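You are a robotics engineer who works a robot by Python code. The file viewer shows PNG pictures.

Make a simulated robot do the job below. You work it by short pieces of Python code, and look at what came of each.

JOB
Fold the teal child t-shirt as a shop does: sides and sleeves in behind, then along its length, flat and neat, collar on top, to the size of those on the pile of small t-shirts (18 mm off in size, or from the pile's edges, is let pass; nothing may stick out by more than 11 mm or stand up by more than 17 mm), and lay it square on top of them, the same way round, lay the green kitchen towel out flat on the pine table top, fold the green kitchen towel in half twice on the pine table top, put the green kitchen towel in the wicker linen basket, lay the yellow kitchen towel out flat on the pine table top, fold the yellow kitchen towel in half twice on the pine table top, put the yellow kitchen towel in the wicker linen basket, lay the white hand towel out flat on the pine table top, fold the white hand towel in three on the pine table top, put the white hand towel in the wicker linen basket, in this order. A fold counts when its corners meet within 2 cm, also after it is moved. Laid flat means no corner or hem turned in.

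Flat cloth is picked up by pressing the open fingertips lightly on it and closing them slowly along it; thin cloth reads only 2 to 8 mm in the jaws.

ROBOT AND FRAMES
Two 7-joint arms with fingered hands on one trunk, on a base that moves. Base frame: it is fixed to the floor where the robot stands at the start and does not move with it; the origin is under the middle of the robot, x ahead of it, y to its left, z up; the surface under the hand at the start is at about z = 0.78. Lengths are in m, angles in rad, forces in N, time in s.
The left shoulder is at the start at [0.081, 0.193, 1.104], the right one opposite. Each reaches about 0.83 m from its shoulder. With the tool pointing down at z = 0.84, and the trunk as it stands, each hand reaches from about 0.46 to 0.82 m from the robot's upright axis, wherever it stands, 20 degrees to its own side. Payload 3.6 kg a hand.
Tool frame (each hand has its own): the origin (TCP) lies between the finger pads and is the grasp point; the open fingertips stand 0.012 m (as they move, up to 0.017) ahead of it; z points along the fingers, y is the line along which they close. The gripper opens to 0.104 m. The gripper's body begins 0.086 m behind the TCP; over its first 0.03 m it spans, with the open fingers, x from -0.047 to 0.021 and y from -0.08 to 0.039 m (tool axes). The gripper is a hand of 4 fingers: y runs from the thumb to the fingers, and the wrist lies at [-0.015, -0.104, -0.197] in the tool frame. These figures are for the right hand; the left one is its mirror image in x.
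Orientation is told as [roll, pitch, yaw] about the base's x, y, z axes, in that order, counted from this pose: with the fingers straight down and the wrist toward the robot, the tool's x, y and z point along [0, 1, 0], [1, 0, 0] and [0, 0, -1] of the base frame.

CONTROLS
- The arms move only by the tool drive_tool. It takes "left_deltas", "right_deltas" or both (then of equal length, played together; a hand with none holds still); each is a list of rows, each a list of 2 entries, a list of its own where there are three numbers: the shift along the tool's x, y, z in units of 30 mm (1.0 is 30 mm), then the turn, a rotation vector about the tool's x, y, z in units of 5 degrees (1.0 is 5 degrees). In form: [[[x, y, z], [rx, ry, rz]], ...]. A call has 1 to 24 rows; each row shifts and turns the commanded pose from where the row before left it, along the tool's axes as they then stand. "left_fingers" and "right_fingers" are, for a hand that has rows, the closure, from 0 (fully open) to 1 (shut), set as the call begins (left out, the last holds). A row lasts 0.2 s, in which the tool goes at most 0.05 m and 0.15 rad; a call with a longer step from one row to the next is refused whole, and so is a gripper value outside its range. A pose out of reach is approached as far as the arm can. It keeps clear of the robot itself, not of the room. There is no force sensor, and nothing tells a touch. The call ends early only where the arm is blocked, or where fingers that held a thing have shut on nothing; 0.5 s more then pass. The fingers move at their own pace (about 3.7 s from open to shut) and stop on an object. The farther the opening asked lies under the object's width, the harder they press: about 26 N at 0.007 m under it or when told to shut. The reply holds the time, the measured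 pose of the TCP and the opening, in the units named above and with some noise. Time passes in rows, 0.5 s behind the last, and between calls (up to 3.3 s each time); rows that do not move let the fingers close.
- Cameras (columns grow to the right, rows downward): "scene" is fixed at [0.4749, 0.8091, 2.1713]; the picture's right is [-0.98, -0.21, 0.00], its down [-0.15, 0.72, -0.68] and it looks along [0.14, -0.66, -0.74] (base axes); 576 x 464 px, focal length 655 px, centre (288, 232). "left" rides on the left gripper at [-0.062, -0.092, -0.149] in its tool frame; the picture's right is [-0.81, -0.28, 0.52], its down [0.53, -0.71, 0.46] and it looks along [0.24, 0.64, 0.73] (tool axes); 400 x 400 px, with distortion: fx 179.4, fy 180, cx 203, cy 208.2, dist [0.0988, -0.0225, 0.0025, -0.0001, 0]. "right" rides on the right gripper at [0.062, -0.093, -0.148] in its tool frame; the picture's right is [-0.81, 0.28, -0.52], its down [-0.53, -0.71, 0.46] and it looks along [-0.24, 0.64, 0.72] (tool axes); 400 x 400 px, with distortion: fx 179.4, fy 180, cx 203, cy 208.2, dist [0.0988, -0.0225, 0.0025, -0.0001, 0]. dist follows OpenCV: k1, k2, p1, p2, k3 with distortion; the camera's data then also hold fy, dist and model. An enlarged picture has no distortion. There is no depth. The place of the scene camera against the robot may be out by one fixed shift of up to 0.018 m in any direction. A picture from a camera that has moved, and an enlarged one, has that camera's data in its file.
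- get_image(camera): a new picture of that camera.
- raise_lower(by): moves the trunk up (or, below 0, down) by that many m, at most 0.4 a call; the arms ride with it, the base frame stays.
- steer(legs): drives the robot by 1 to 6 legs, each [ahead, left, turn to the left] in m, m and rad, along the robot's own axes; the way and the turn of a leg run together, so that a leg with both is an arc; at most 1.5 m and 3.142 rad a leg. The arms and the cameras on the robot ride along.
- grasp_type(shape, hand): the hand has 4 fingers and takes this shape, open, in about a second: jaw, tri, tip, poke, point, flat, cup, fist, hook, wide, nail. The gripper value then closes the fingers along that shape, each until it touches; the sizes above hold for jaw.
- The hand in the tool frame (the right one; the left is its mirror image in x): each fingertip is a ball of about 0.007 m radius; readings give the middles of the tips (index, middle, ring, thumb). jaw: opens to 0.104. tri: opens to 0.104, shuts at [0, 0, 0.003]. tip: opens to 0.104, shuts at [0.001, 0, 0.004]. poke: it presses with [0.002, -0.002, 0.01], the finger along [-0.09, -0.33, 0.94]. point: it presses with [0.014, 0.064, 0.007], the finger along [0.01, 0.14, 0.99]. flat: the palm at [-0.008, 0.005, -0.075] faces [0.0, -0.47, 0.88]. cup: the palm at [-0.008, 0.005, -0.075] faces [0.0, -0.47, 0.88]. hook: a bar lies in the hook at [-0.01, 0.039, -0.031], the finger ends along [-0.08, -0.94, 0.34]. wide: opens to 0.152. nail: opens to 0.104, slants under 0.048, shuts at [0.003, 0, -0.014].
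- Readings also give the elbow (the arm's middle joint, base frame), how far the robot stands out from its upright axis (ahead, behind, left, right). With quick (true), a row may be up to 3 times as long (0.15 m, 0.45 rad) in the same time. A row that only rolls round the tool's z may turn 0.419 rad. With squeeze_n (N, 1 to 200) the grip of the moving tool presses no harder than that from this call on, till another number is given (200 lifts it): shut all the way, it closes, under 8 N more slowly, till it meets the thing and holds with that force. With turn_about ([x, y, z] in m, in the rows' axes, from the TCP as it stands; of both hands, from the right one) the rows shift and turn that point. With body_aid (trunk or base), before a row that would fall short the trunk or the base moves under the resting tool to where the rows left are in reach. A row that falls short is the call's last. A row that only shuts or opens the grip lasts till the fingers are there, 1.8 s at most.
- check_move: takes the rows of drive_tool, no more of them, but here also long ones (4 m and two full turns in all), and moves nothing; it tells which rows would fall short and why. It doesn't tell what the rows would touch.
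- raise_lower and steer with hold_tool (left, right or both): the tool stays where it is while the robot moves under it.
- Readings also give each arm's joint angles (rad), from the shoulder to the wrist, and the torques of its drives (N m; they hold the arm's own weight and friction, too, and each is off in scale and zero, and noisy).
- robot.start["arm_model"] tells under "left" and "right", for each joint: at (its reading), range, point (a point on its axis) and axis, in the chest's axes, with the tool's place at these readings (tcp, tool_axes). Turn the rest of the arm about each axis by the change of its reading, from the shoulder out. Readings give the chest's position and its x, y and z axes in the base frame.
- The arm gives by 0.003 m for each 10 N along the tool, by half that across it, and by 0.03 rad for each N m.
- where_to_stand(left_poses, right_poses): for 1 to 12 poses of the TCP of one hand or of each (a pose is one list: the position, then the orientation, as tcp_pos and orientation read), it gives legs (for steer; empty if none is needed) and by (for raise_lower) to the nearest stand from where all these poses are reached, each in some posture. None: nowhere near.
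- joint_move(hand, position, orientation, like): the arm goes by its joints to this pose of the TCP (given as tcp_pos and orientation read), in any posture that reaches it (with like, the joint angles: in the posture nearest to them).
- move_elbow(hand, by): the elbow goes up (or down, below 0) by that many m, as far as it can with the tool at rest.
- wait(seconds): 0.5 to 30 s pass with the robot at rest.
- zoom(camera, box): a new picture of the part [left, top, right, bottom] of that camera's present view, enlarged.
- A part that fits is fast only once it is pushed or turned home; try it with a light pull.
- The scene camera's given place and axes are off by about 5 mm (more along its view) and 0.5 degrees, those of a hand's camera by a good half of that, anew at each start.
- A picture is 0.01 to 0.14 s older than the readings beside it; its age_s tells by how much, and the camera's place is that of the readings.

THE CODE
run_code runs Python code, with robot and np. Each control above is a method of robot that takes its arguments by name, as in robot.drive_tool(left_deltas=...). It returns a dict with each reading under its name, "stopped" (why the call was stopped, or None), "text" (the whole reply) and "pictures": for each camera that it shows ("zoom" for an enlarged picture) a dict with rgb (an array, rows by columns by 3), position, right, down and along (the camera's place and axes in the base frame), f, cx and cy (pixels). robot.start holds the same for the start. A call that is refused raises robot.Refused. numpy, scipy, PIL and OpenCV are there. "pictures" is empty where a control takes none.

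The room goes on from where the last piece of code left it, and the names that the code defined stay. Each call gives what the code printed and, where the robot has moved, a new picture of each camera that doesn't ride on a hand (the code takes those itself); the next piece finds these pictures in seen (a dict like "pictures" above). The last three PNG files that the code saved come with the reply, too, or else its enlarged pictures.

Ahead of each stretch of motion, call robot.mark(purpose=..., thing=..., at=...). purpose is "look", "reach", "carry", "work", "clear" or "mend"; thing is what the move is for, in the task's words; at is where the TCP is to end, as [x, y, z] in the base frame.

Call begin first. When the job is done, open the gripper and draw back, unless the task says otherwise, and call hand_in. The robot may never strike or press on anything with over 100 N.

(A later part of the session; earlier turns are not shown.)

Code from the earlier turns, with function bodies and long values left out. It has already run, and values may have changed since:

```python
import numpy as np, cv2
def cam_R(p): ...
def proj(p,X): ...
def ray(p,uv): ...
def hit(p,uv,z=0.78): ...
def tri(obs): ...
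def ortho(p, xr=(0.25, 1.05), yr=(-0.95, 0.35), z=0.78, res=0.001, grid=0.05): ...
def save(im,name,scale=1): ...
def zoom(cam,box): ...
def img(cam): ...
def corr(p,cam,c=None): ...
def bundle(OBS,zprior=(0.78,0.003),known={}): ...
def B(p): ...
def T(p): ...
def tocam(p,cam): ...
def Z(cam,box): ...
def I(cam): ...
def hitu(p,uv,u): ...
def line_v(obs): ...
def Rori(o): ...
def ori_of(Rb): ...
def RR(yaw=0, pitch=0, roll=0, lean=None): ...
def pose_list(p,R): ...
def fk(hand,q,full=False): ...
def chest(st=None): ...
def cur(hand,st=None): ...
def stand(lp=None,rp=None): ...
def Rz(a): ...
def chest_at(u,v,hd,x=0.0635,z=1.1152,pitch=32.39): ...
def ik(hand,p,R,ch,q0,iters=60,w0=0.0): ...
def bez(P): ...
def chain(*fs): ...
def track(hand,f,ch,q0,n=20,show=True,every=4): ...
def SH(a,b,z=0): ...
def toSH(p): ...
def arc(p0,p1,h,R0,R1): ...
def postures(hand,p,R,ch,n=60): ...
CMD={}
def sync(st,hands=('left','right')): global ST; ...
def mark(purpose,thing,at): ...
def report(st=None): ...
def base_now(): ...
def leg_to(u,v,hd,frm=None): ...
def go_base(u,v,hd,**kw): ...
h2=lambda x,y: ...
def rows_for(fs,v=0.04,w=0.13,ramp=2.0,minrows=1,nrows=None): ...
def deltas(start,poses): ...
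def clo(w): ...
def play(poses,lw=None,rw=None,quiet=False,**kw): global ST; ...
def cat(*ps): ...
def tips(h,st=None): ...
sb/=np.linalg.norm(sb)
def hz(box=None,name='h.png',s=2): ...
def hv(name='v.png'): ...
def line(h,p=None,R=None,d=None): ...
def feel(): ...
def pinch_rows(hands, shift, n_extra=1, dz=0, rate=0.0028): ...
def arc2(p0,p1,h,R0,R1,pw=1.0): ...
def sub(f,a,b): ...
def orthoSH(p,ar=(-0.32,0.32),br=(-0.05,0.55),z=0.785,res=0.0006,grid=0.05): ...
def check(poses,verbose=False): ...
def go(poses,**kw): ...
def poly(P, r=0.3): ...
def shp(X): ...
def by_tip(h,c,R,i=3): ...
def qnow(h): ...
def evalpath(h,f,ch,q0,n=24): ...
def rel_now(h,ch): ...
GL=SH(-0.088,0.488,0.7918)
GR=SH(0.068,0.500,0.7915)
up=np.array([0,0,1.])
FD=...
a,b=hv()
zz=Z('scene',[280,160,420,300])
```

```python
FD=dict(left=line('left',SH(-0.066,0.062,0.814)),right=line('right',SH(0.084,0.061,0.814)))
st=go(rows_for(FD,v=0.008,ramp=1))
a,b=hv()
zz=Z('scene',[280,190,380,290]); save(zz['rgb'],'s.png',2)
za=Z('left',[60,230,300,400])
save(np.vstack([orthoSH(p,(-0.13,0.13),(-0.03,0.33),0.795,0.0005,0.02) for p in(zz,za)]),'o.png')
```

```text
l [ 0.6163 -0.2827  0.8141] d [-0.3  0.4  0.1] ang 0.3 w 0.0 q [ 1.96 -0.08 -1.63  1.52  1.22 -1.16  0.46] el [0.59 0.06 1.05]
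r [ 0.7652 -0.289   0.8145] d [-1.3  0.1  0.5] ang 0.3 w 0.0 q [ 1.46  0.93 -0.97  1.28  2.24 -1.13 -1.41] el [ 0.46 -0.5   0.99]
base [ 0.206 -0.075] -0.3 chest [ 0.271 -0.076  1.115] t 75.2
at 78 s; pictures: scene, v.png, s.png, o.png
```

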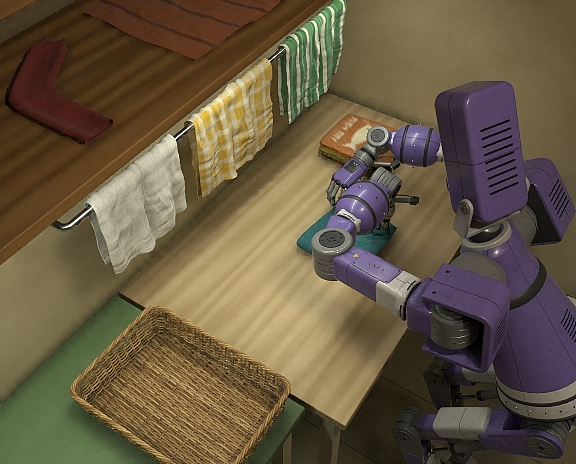

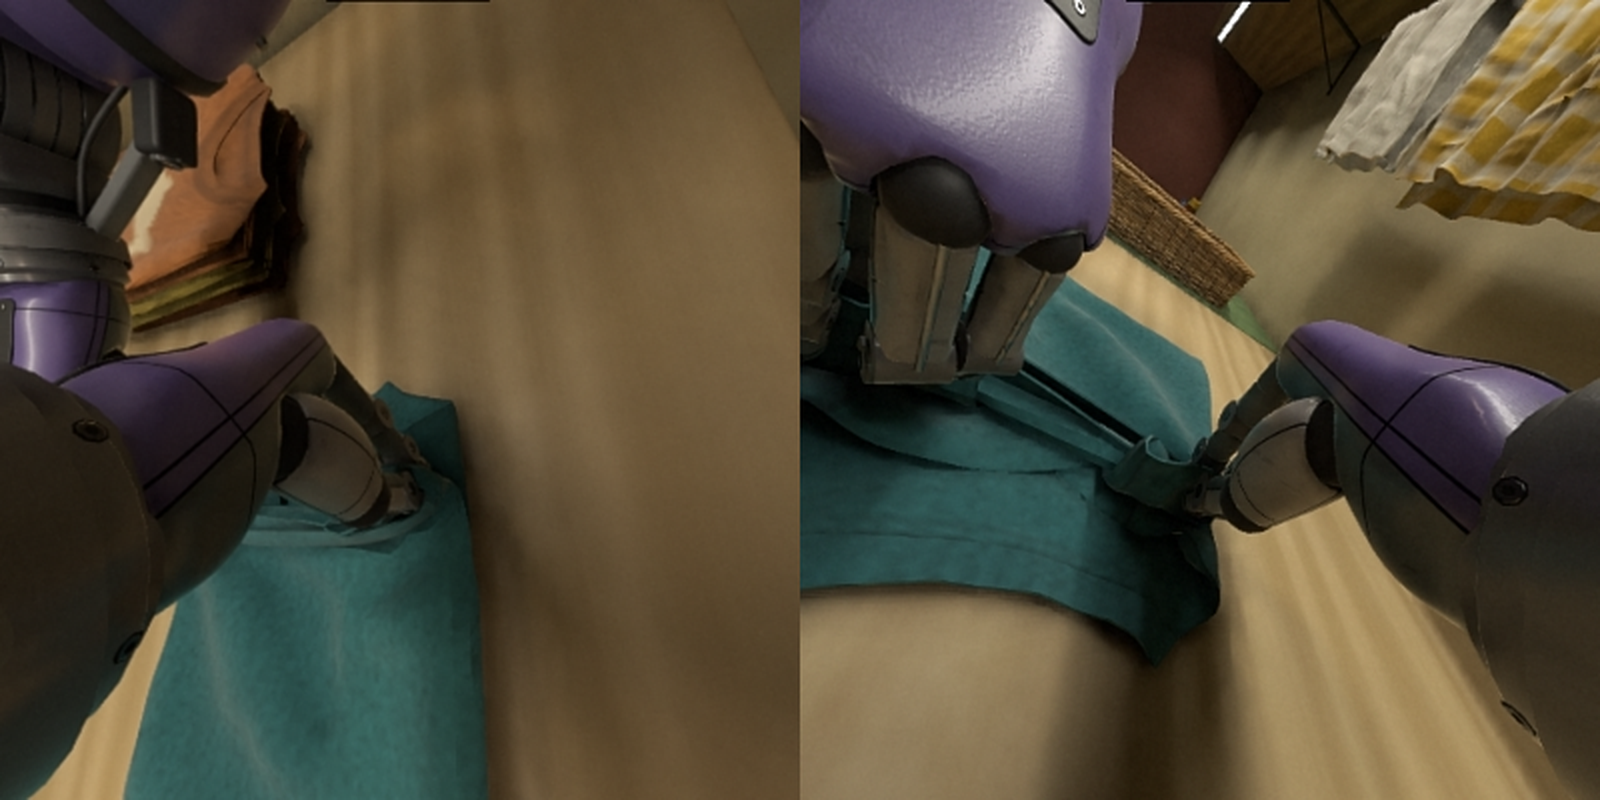

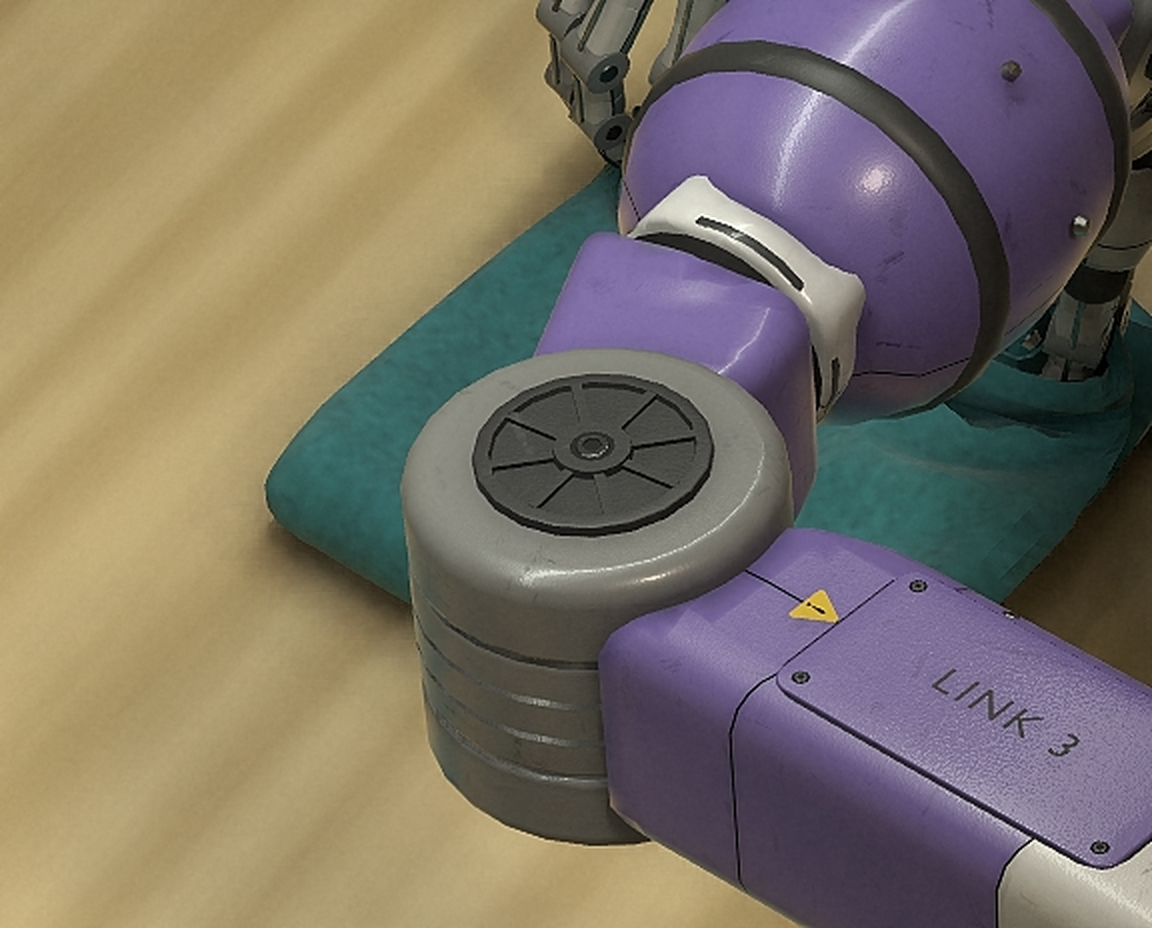

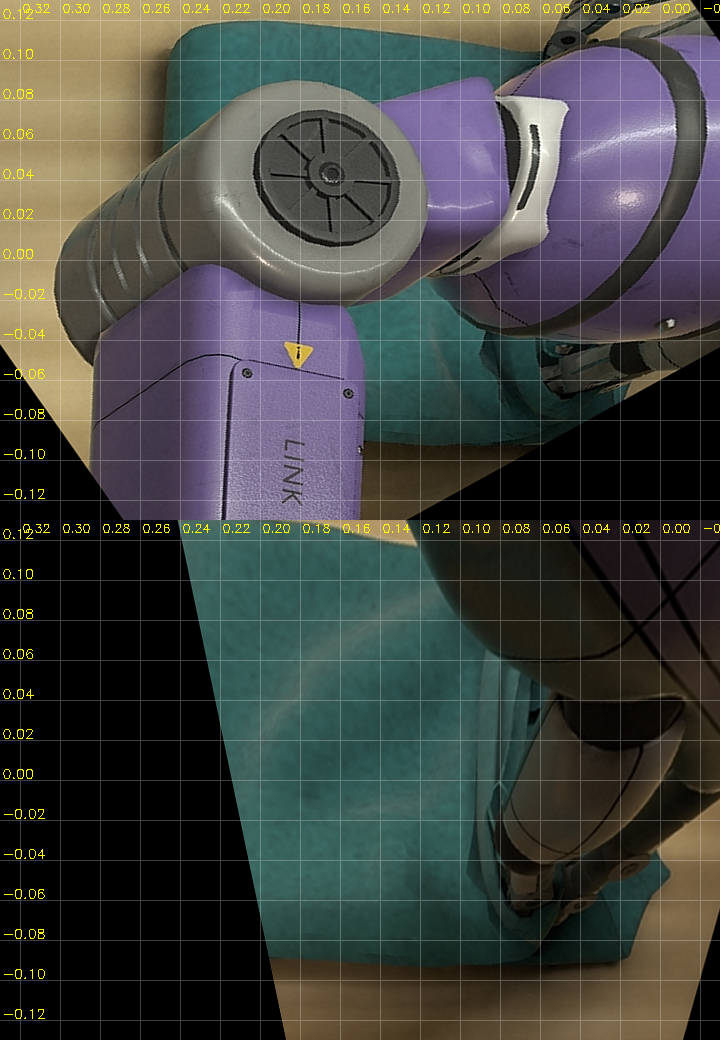

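```python
for nm,p,uv in[('colN',a,(389,381)),('shN',a,(455,400)),('colF',b,(1157-800,665)),('shF',b,(1217-800,605))]: print(nm,shp(hit(p,h2(*uv),0.785)[0]))
for uv in[(280,525),(400,598),(266,490),(320,410)]: print('spine',[shp(hit(zz,h2(*uv),z)[0]) for z in(0.785,0.795,0.805,0.815)])
zb_=Z('right',[100,130,230,260]); save(zb_['rgb'],'a.png',2)
zb2_=Z('right',[0,200,230,400]); save(zb2_['rgb'],'b.png',2)
```

```text
colN [-0.0427 -0.01    0.785 ]
shN [-0.0873  0.0123  0.785 ]
colF [ 0.0717 -0.0036  0.785 ]
shF [0.1044 0.0249 0.785 ]
spine [array([0.1078, 0.238 , 0.785 ]), array([0.1029, 0.2454, 0.795 ]), array([0.098 , 0.2528, 0.805 ]), array([0.0931, 0.2601, 0.815 ])]
spine [array([0.0618, 0.2414, 0.785 ]), array([0.0573, 0.2488, 0.795 ]), array([0.0527, 0.2561, 0.805 ]), array([0.0481, 0.2635, 0.815 ])]
spine [array([0.1193, 0.2287, 0.785 ]), array([0.1144, 0.2362, 0.795 ]), array([0.1094, 0.2436, 0.805 ]), array([0.1044, 0.251 , 0.815 ])]
spine [array([0.1245, 0.1919, 0.785 ]), array([0.1195, 0.1996, 0.795 ]), array([0.1144, 0.2073, 0.805 ]), array([0.1094, 0.215 , 0.815 ])]
at 78 s; pictures: a.png, b.png
```

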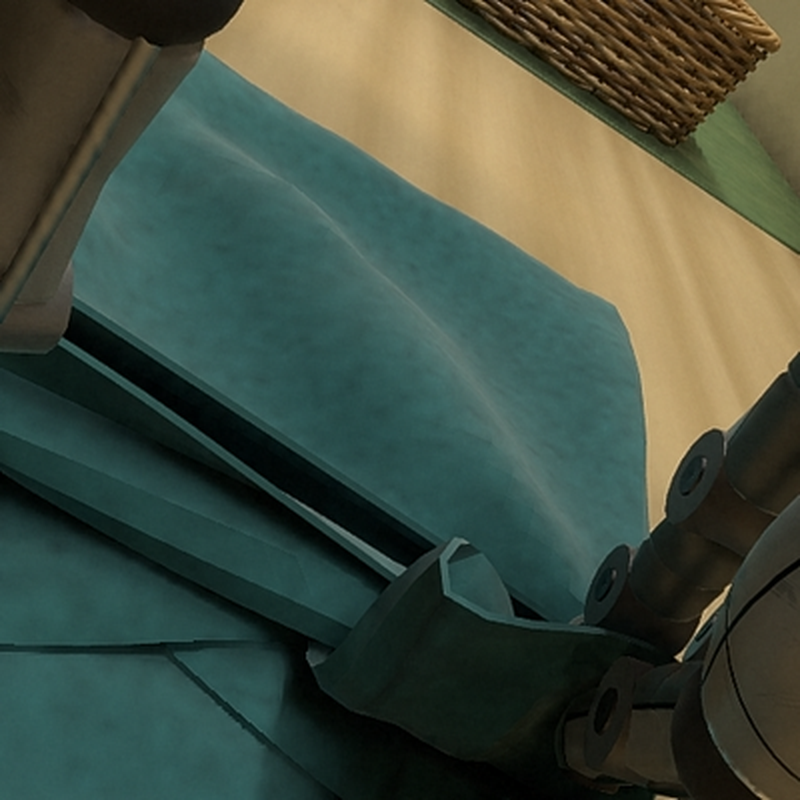

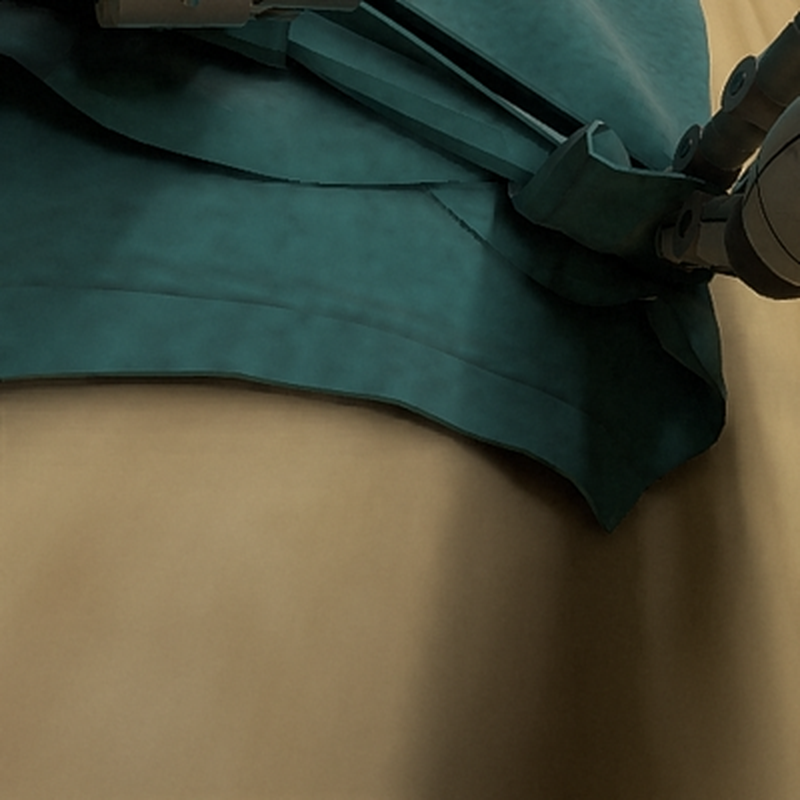

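```python
mark('clear','teal child t-shirt',CMD['right'][0])
st=play({h:[CMD[h]]*3 for h in('left','right')},lw=0.03,rw=0.03); feel()
a,b=hv()
zb2_=Z('right',[30,160,260,390]); za=Z('left',[100,170,300,370]); save(np.hstack([za['rgb'],zb2_['rgb']]),'b.png',2)
print([shp(t) for t in tips('right')]); print([shp(t) for t in tips('left')])
```

```text
l [ 0.6162 -0.2826  0.8142] d [-0.4  0.4  0.2] ang 0.3 w 0.03 q [ 1.96 -0.08 -1.63  1.52  1.22 -1.16  0.46] el [0.59 0.06 1.05]
r [ 0.7653 -0.2892  0.8145] d [-1.2 -0.2  0.5] ang 0.3 w 0.0304 q [ 1.46  0.93 -0.97  1.28  2.24 -1.13 -1.41] el [ 0.46 -0.51  0.99]
base [ 0.206 -0.075] -0.3 chest [ 0.271 -0.076  1.115] t 79.2
l tips [[-6.0, 22.2, 4.2], [11.2, 22.1, 3.7], [27.9, 22.3, -0.5], [-0.1, -23.3, 2.7]] tq [14.74, -1.57, 6.61, 1.17, 0.11, 0.42, 0.08] tipz [0.7978 0.7983 0.8024 0.8102]
r tips [[5.9, 22.2, 3.8], [-11.2, 22.1, 4.9], [-27.1, 21.9, 0.5], [-0.2, -23.1, 3.0]] tq [11.35, 5.31, 5.0, 3.44, 0.82, 0.08, 0.1] tipz [0.813  0.8119 0.8158 0.7954]
[array([0.0812, 0.0833, 0.82  ]), array([0.0981, 0.0804, 0.8189]), array([0.1133, 0.0755, 0.8228]), array([0.0792, 0.0412, 0.8024])]
[array([-0.0636,  0.0412,  0.8048]), array([-0.0478,  0.0481,  0.8053]), array([-0.0321,  0.0538,  0.8094]), array([-0.0759,  0.0837,  0.8172])]
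at 82 s; pictures: scene, v.png, b.png
```

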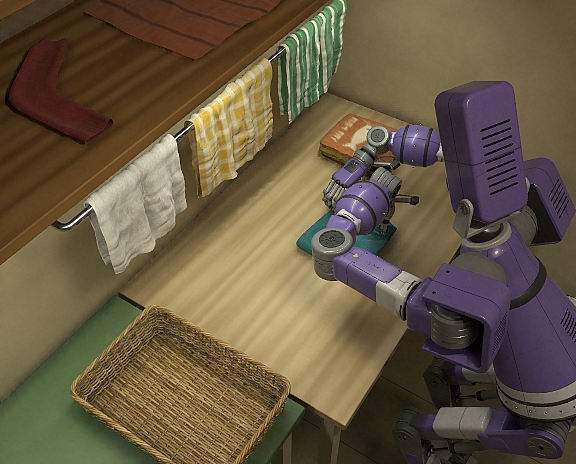

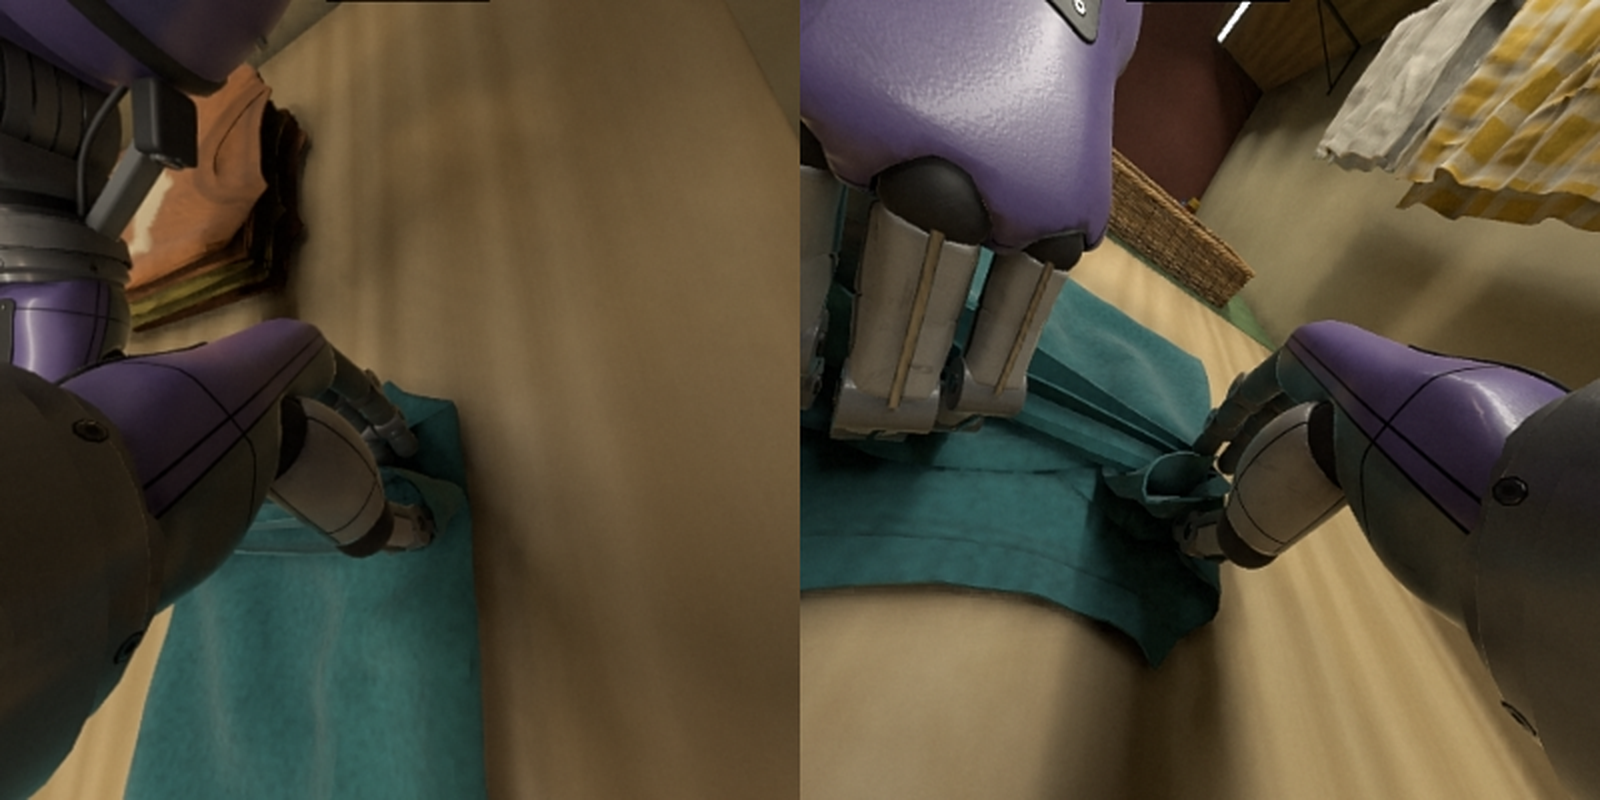

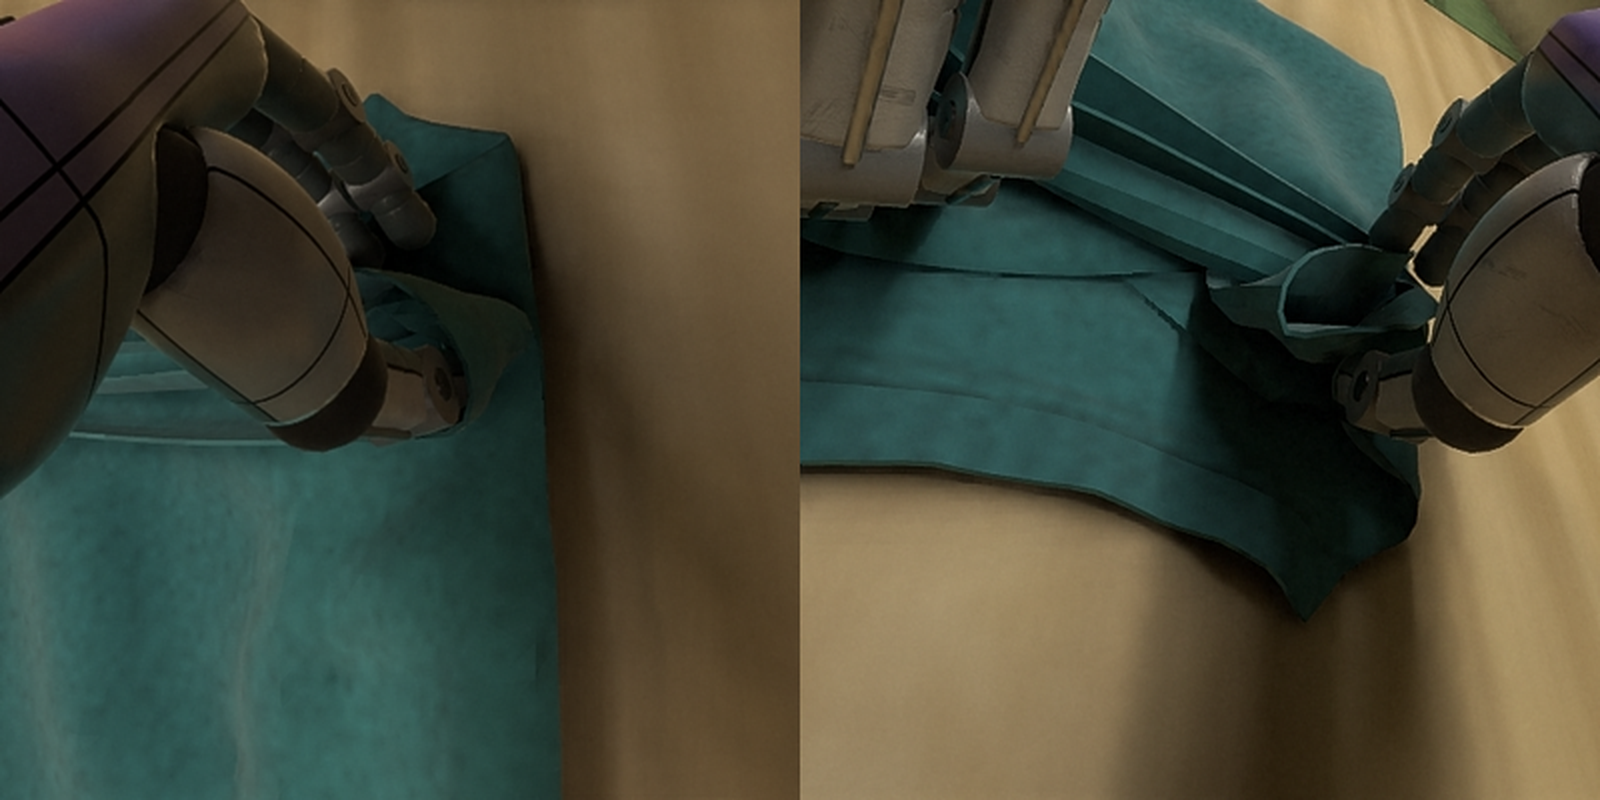

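```python
FD=dict(left=poly([CMD['left'],by_tip('left',SH(-0.073,0.070,0.817),RR(-70,0)),by_tip('left',SH(-0.071,0.048,0.814),RR(-72,8)),by_tip('left',SH(-0.070,0.030,0.806),RR(-72,10)),by_tip('left',SH(-0.070,0.027,0.801),RR(-72,10))]),
        right=poly([CMD['right'],by_tip('right',SH(0.078,0.072,0.818),RR(80,6),0),by_tip('right',SH(0.074,0.050,0.814),RR(82,-5),0),by_tip('right',SH(0.073,0.032,0.806),RR(82,-8),0),by_tip('right',SH(0.073,0.029,0.801),RR(82,-8),0)]))
mark('work','teal child t-shirt',FD['right'](1)[0])
st=go(rows_for(FD,v=0.012,w=0.11)); feel()
a,b=hv()
zb2_=Z('right',[30,160,260,390]); za=Z('left',[100,170,300,370]); save(np.hstack([za['rgb'],zb2_['rgb']]),'b.png',2)
```

```text
l [ 0.6178 -0.3392  0.8079] d [-0.7  0.   0.2] ang 0.2 w 0.03 q [ 1.81 -0.01 -1.62  1.62  0.84 -0.8   0.56] el [0.58 0.08 1.  ]
r [ 0.7559 -0.3423  0.8083] d [-1.4  0.4  0.4] ang 0.2 w 0.0304 q [ 1.74  0.93 -1.23  1.36  1.79 -1.29 -1.11] el [ 0.48 -0.5   1.03]
base [ 0.206 -0.075] -0.3 chest [ 0.271 -0.076  1.115] t 84.9
l tips [[-6.0, 22.2, 4.2], [11.2, 22.1, 3.7], [27.9, 22.3, -0.5], [-0.1, -23.3, 2.7]] tq [13.83, -2.89, 6.61, 2.2, -0.06, 0.66, 0.12] tipz [0.8006 0.8011 0.8054 0.7942]
r tips [[5.9, 22.2, 3.8], [-11.2, 22.1, 4.9], [-27.1, 21.9, 0.5], [-0.2, -23.1, 3.0]] tq [12.01, 3.44, 5.03, 2.61, 0.46, 0.22, 0.14] tipz [0.7944 0.7934 0.7978 0.8016]
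at 85 s; pictures: scene, v.png, b.png
```

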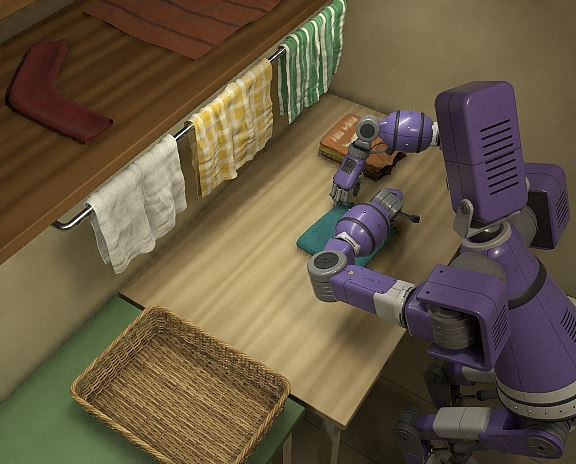

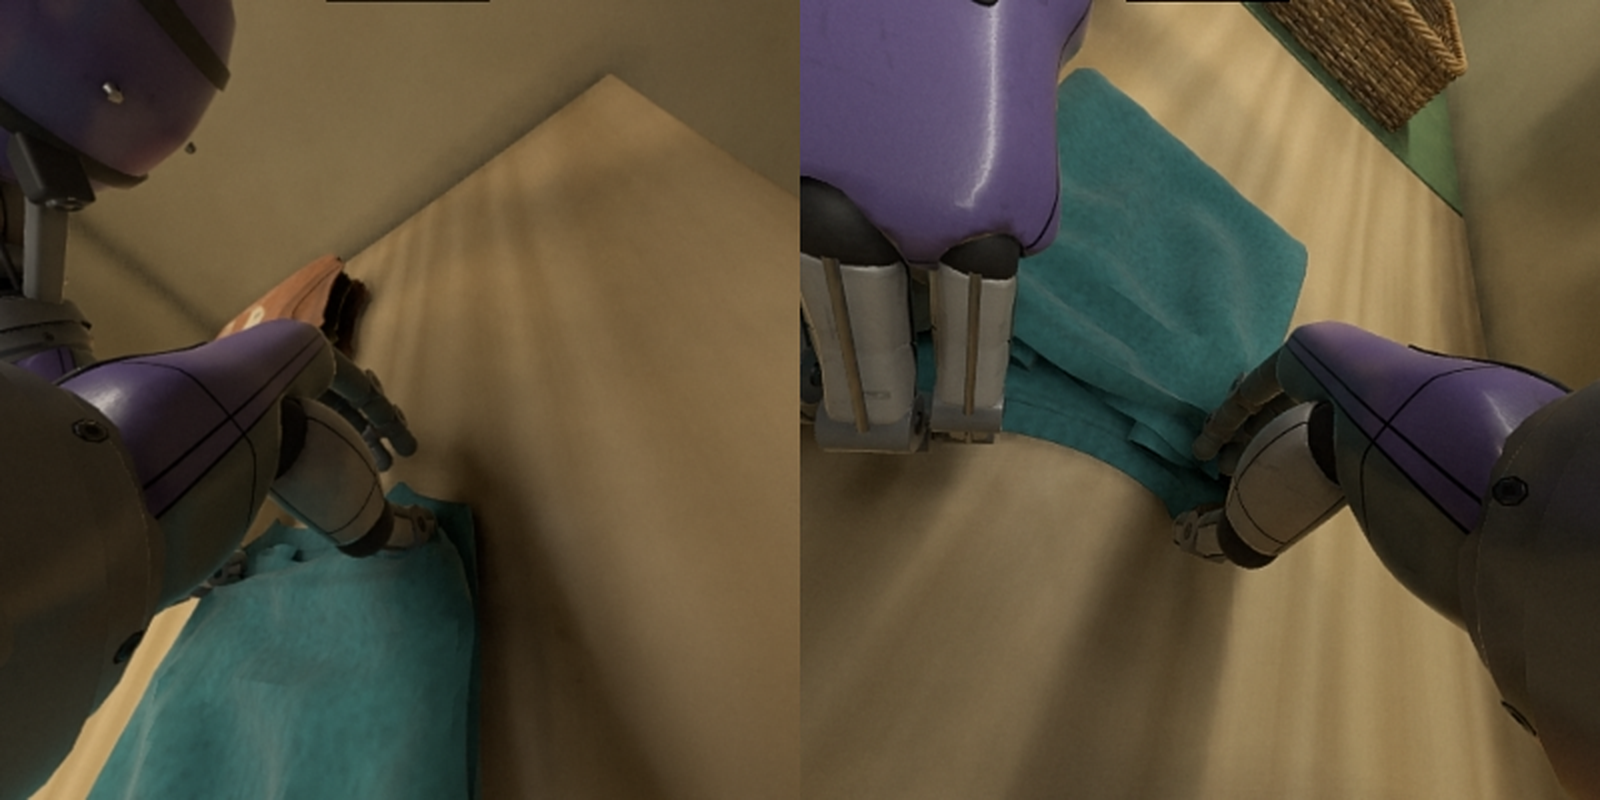

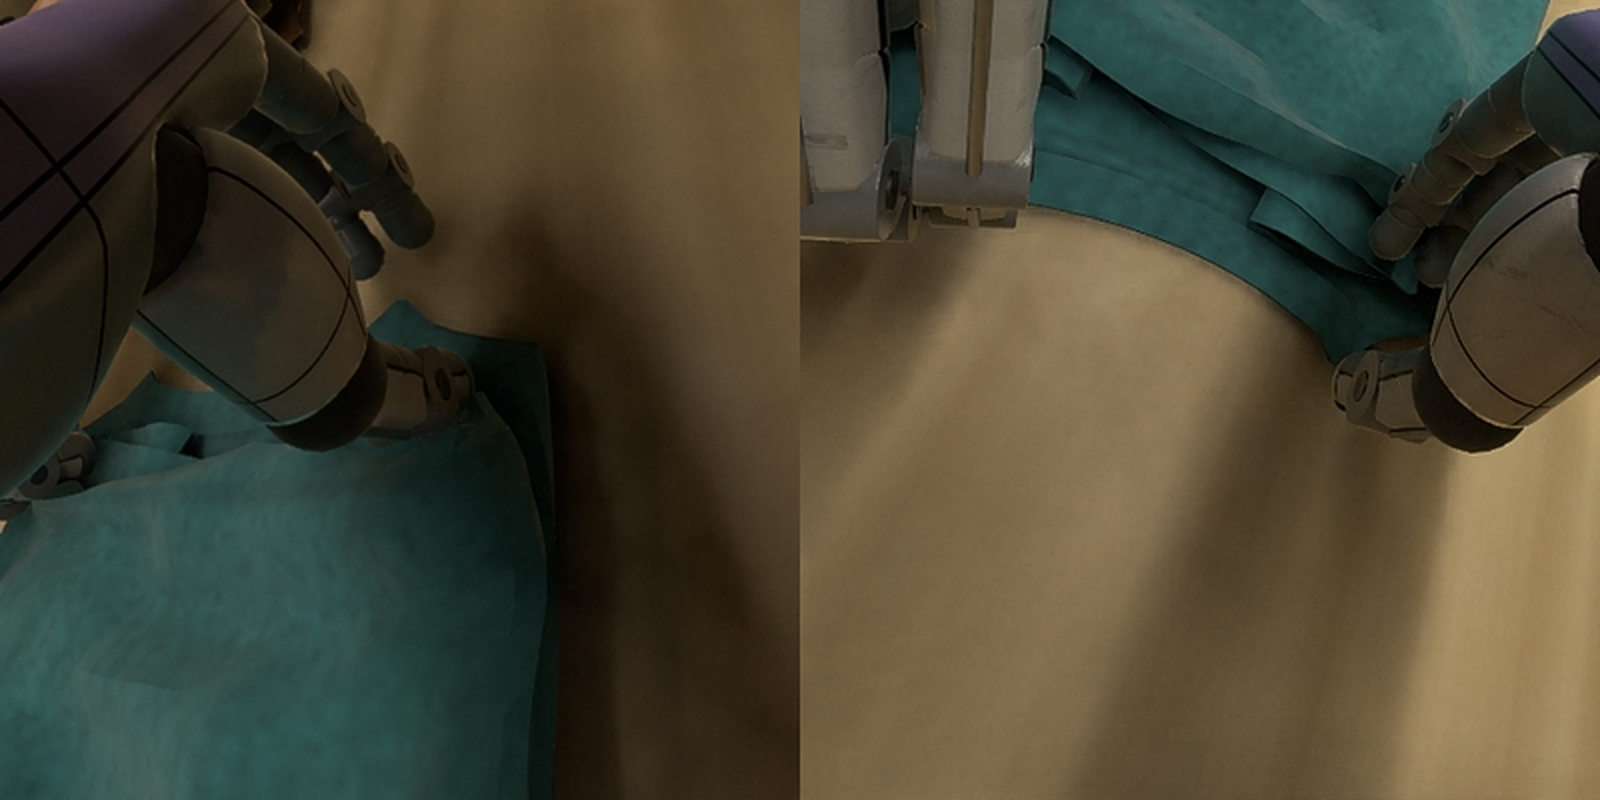

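```python
mark('clear','teal child t-shirt',[0.56,-0.46,0.92])
pl,Rl=CMD['left']; pr,Rr_=CMD['right']
FD=dict(left=poly([CMD['left'],(pl-sb*0.016+up*0.004,Rl),(pl-sb*0.022+up*0.06,Rl),(SH(0.008,0.12,0.90),RR(-88,0))],0.35),
        right=poly([CMD['right'],(pr-sb*0.016+up*0.004,Rr_),(pr-sb*0.035+up*0.07,RR(75,-5)),([0.68,-0.50,0.93],RR(35,0))],0.35))
P_=rows_for(FD,v=0.035); 
st=go(P_)
a,b=hv()
zz=Z('scene',[280,170,420,300]); save(zz['rgb'],'s.png',2)
save(np.vstack([orthoSH(p,(-0.13,0.13),(-0.05,0.29),0.795,0.0005,0.02) for p in(zz,b)]),'o.png')
```

```text
l [ 0.6919 -0.2274  0.9006] d [-0.6  0.1  0.6] ang 0.3 w 0.03 q [ 2.02  0.2  -1.45  1.51  1.62 -1.03 -0.27] el [0.6  0.15 1.07]
r [ 0.6784 -0.5002  0.9301] d [-1.6 -0.2  0.1] ang 0.1 w 0.0304 q [ 1.7   1.58 -1.07  1.71  1.91 -1.07 -0.55] el [ 0.31 -0.58  1.11]
base [ 0.206 -0.075] -0.3 chest [ 0.271 -0.076  1.115] t 87.4
at 87 s; pictures: scene, v.png, s.png, o.png
```

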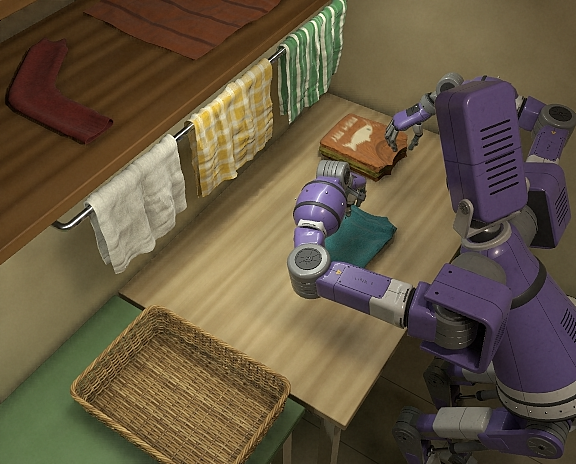

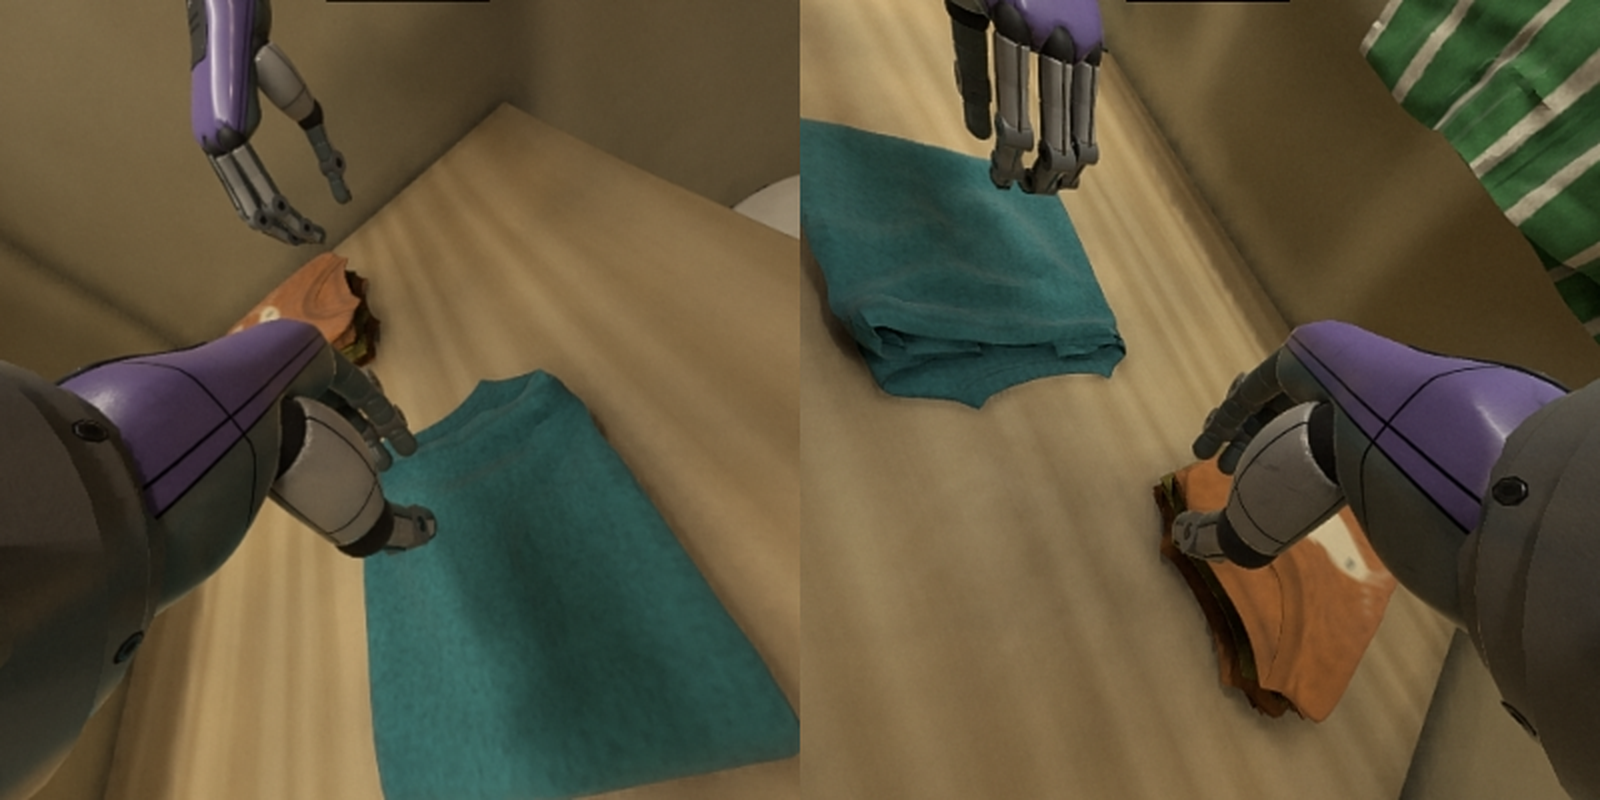

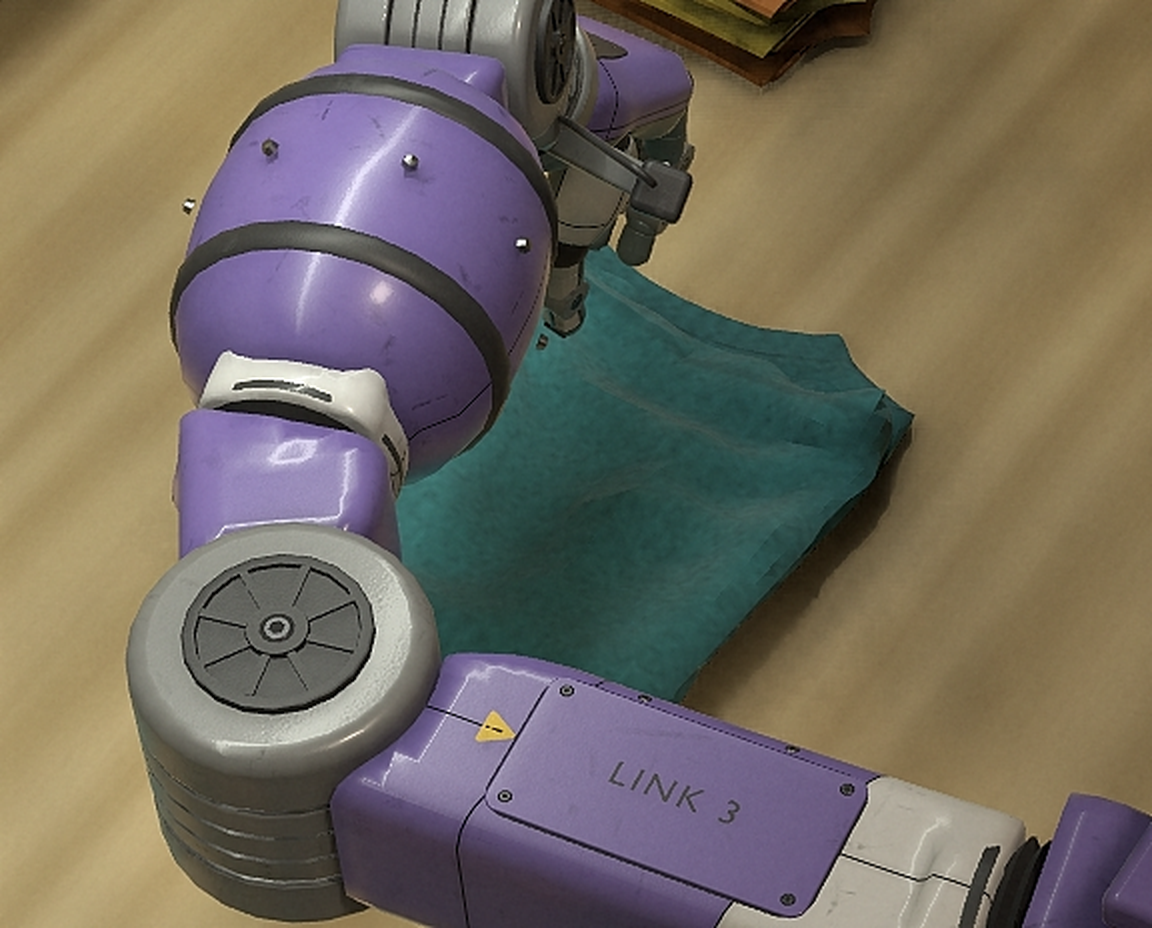

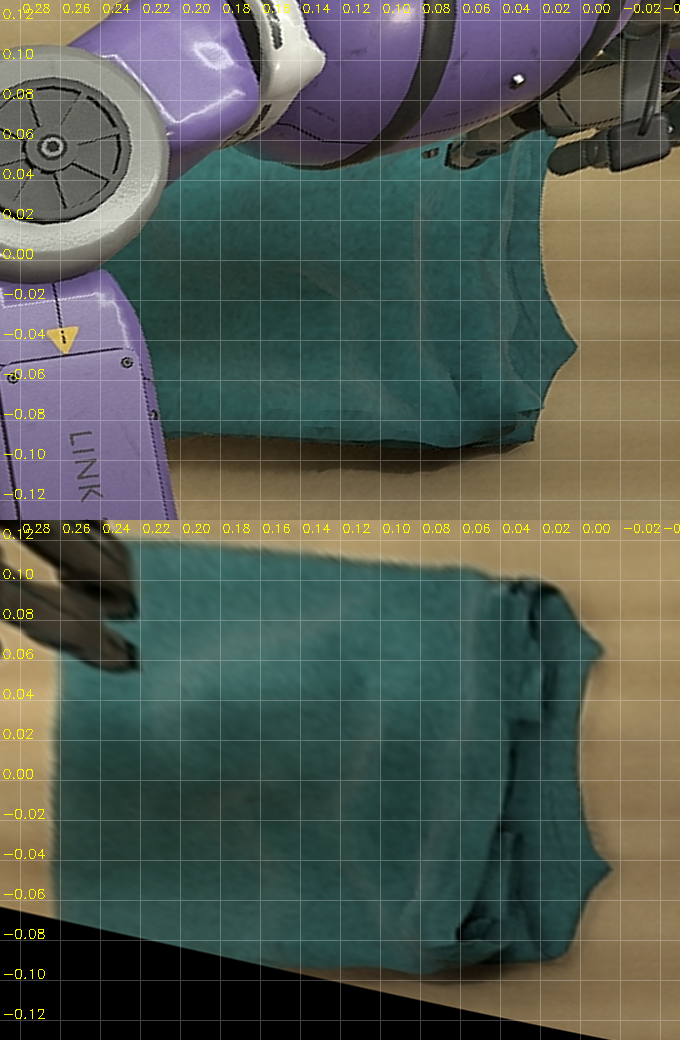

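```python
zb_=Z('right',[0,90,170,260]); save(zb_['rgb'],'a.png',2.5)
zb2_=Z('right',[5,135,85,215]); save(zb2_['rgb'],'b.png',2.5)
zz=Z('scene',[335,185,415,250]); save(zz['rgb'],'s.png',2)
```

```text
at 87 s; pictures: a.png, b.png, s.png
```

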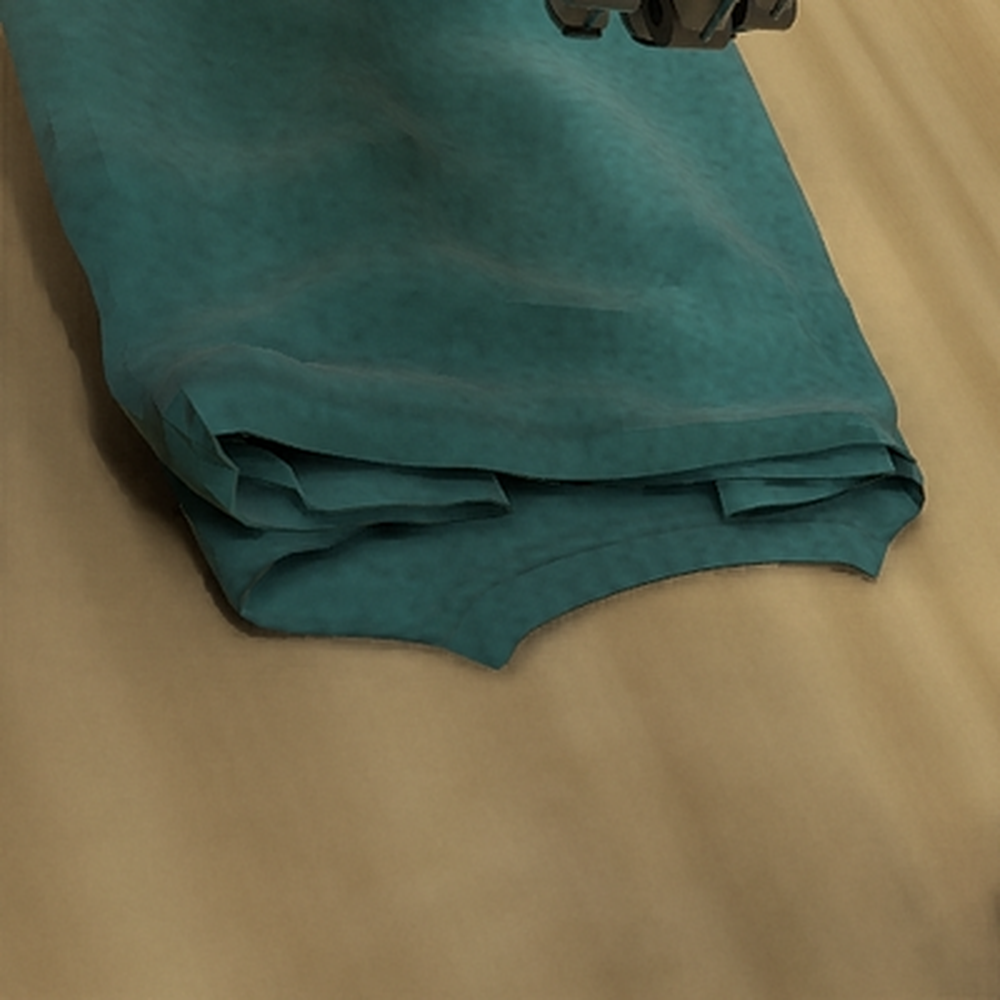

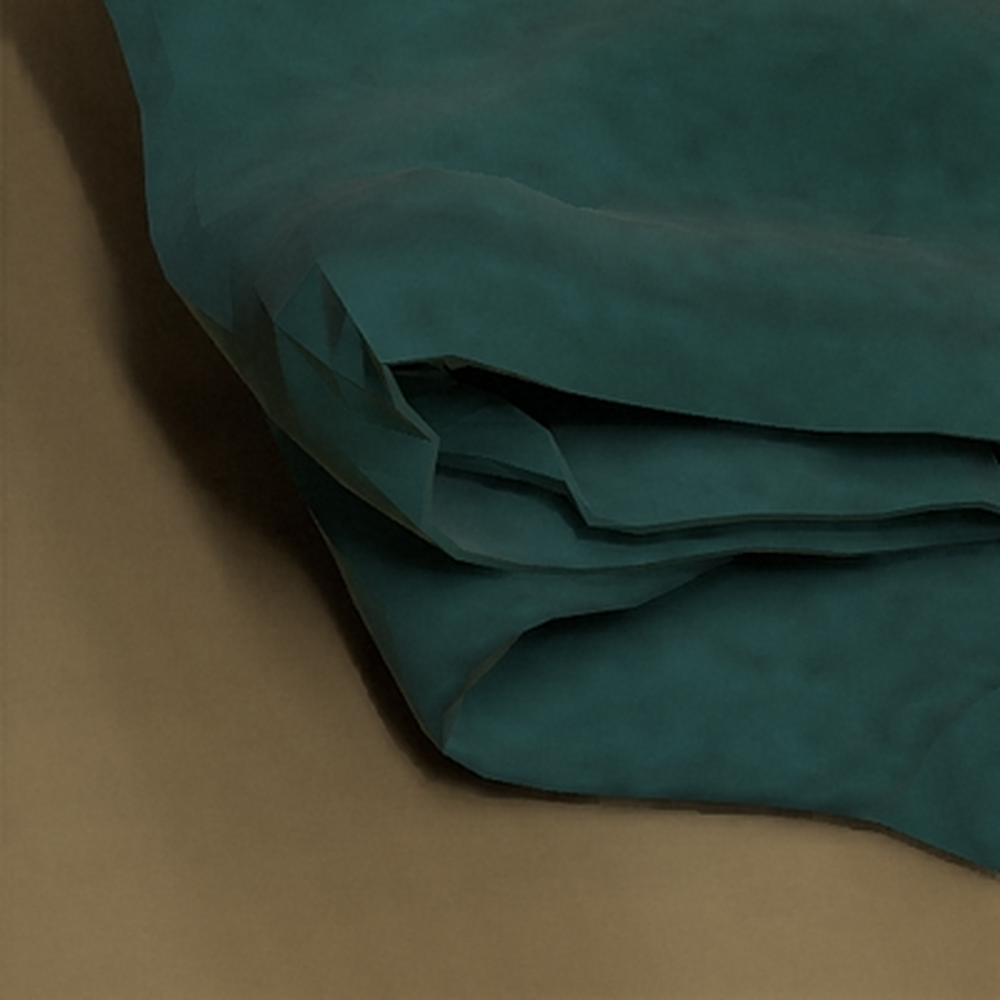

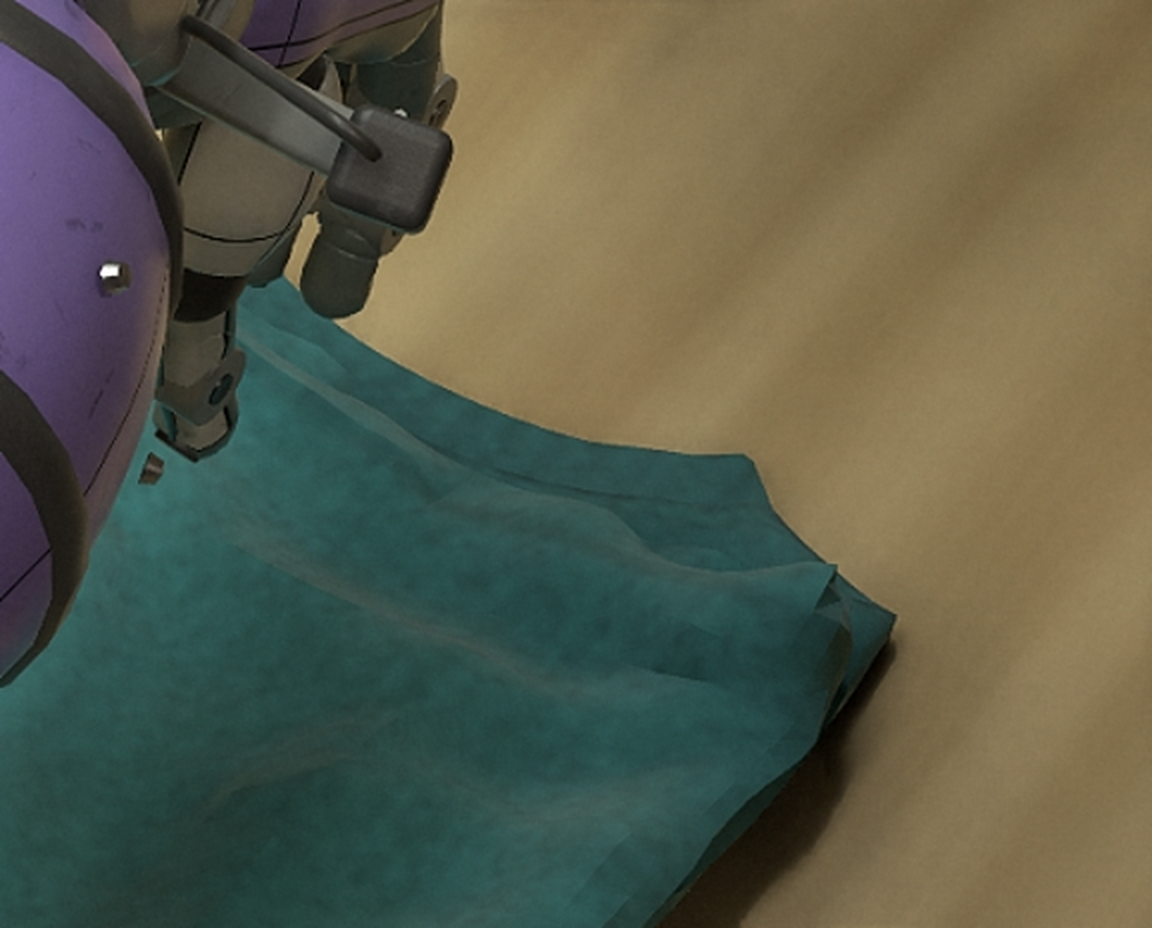

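```python
h25=lambda x,y:np.array([x,y])/2.5
def T3(*obs):
    X,e=tri(list(obs)); return shp(X),[x.tolist() for x in e]
print('colN',T3((zz,h2(748,455)),(zb_,h25(499,670))))
print('shN',T3((zz,h2(896,617)),(zb2_,h25(445,750))))
print('hem top',T3((zz,h2(835,565)),(zb2_,h25(385,365))),T3((zz,h2(835,565)),(zb2_,h25(437,442))))
print('bump',T3((zz,h2(640,672)),(zb2_,h25(430,168))))
print('colF',shp(hit(zb_,h25(876,579),0.785)[0]),'shF',shp(hit(zb_,h25(924,505),0.787)[0]))
zsp=Z('left',[180,330,400,400]); 
save(np.vstack([orthoSH(a,(-0.13,0.13),(-0.05,0.29),0.80,0.0005,0.02)]),'o.png')
```

```text
colN (array([-0.0405, -0.0097,  0.7829]), [[2.7, 1.6], [2.0, -0.9]])
shN (array([-0.0879,  0.0167,  0.7871]), [[0.9, 0.4], [1.7, -0.7]])
hem top (array([-0.0834,  0.0421,  0.8214]), [[1.4, 0.7], [2.8, -0.8]]) (array([-0.0811,  0.0365,  0.8153]), [[1.3, 0.6], [2.5, -0.8]])
bump (array([-0.0668,  0.0793,  0.8092]), [[12.4, 7.0], [22.5, -6.1]])
colF [ 0.0715 -0.0077  0.785 ] shF [0.1015 0.0156 0.787 ]
at 87 s; pictures: o.png
```

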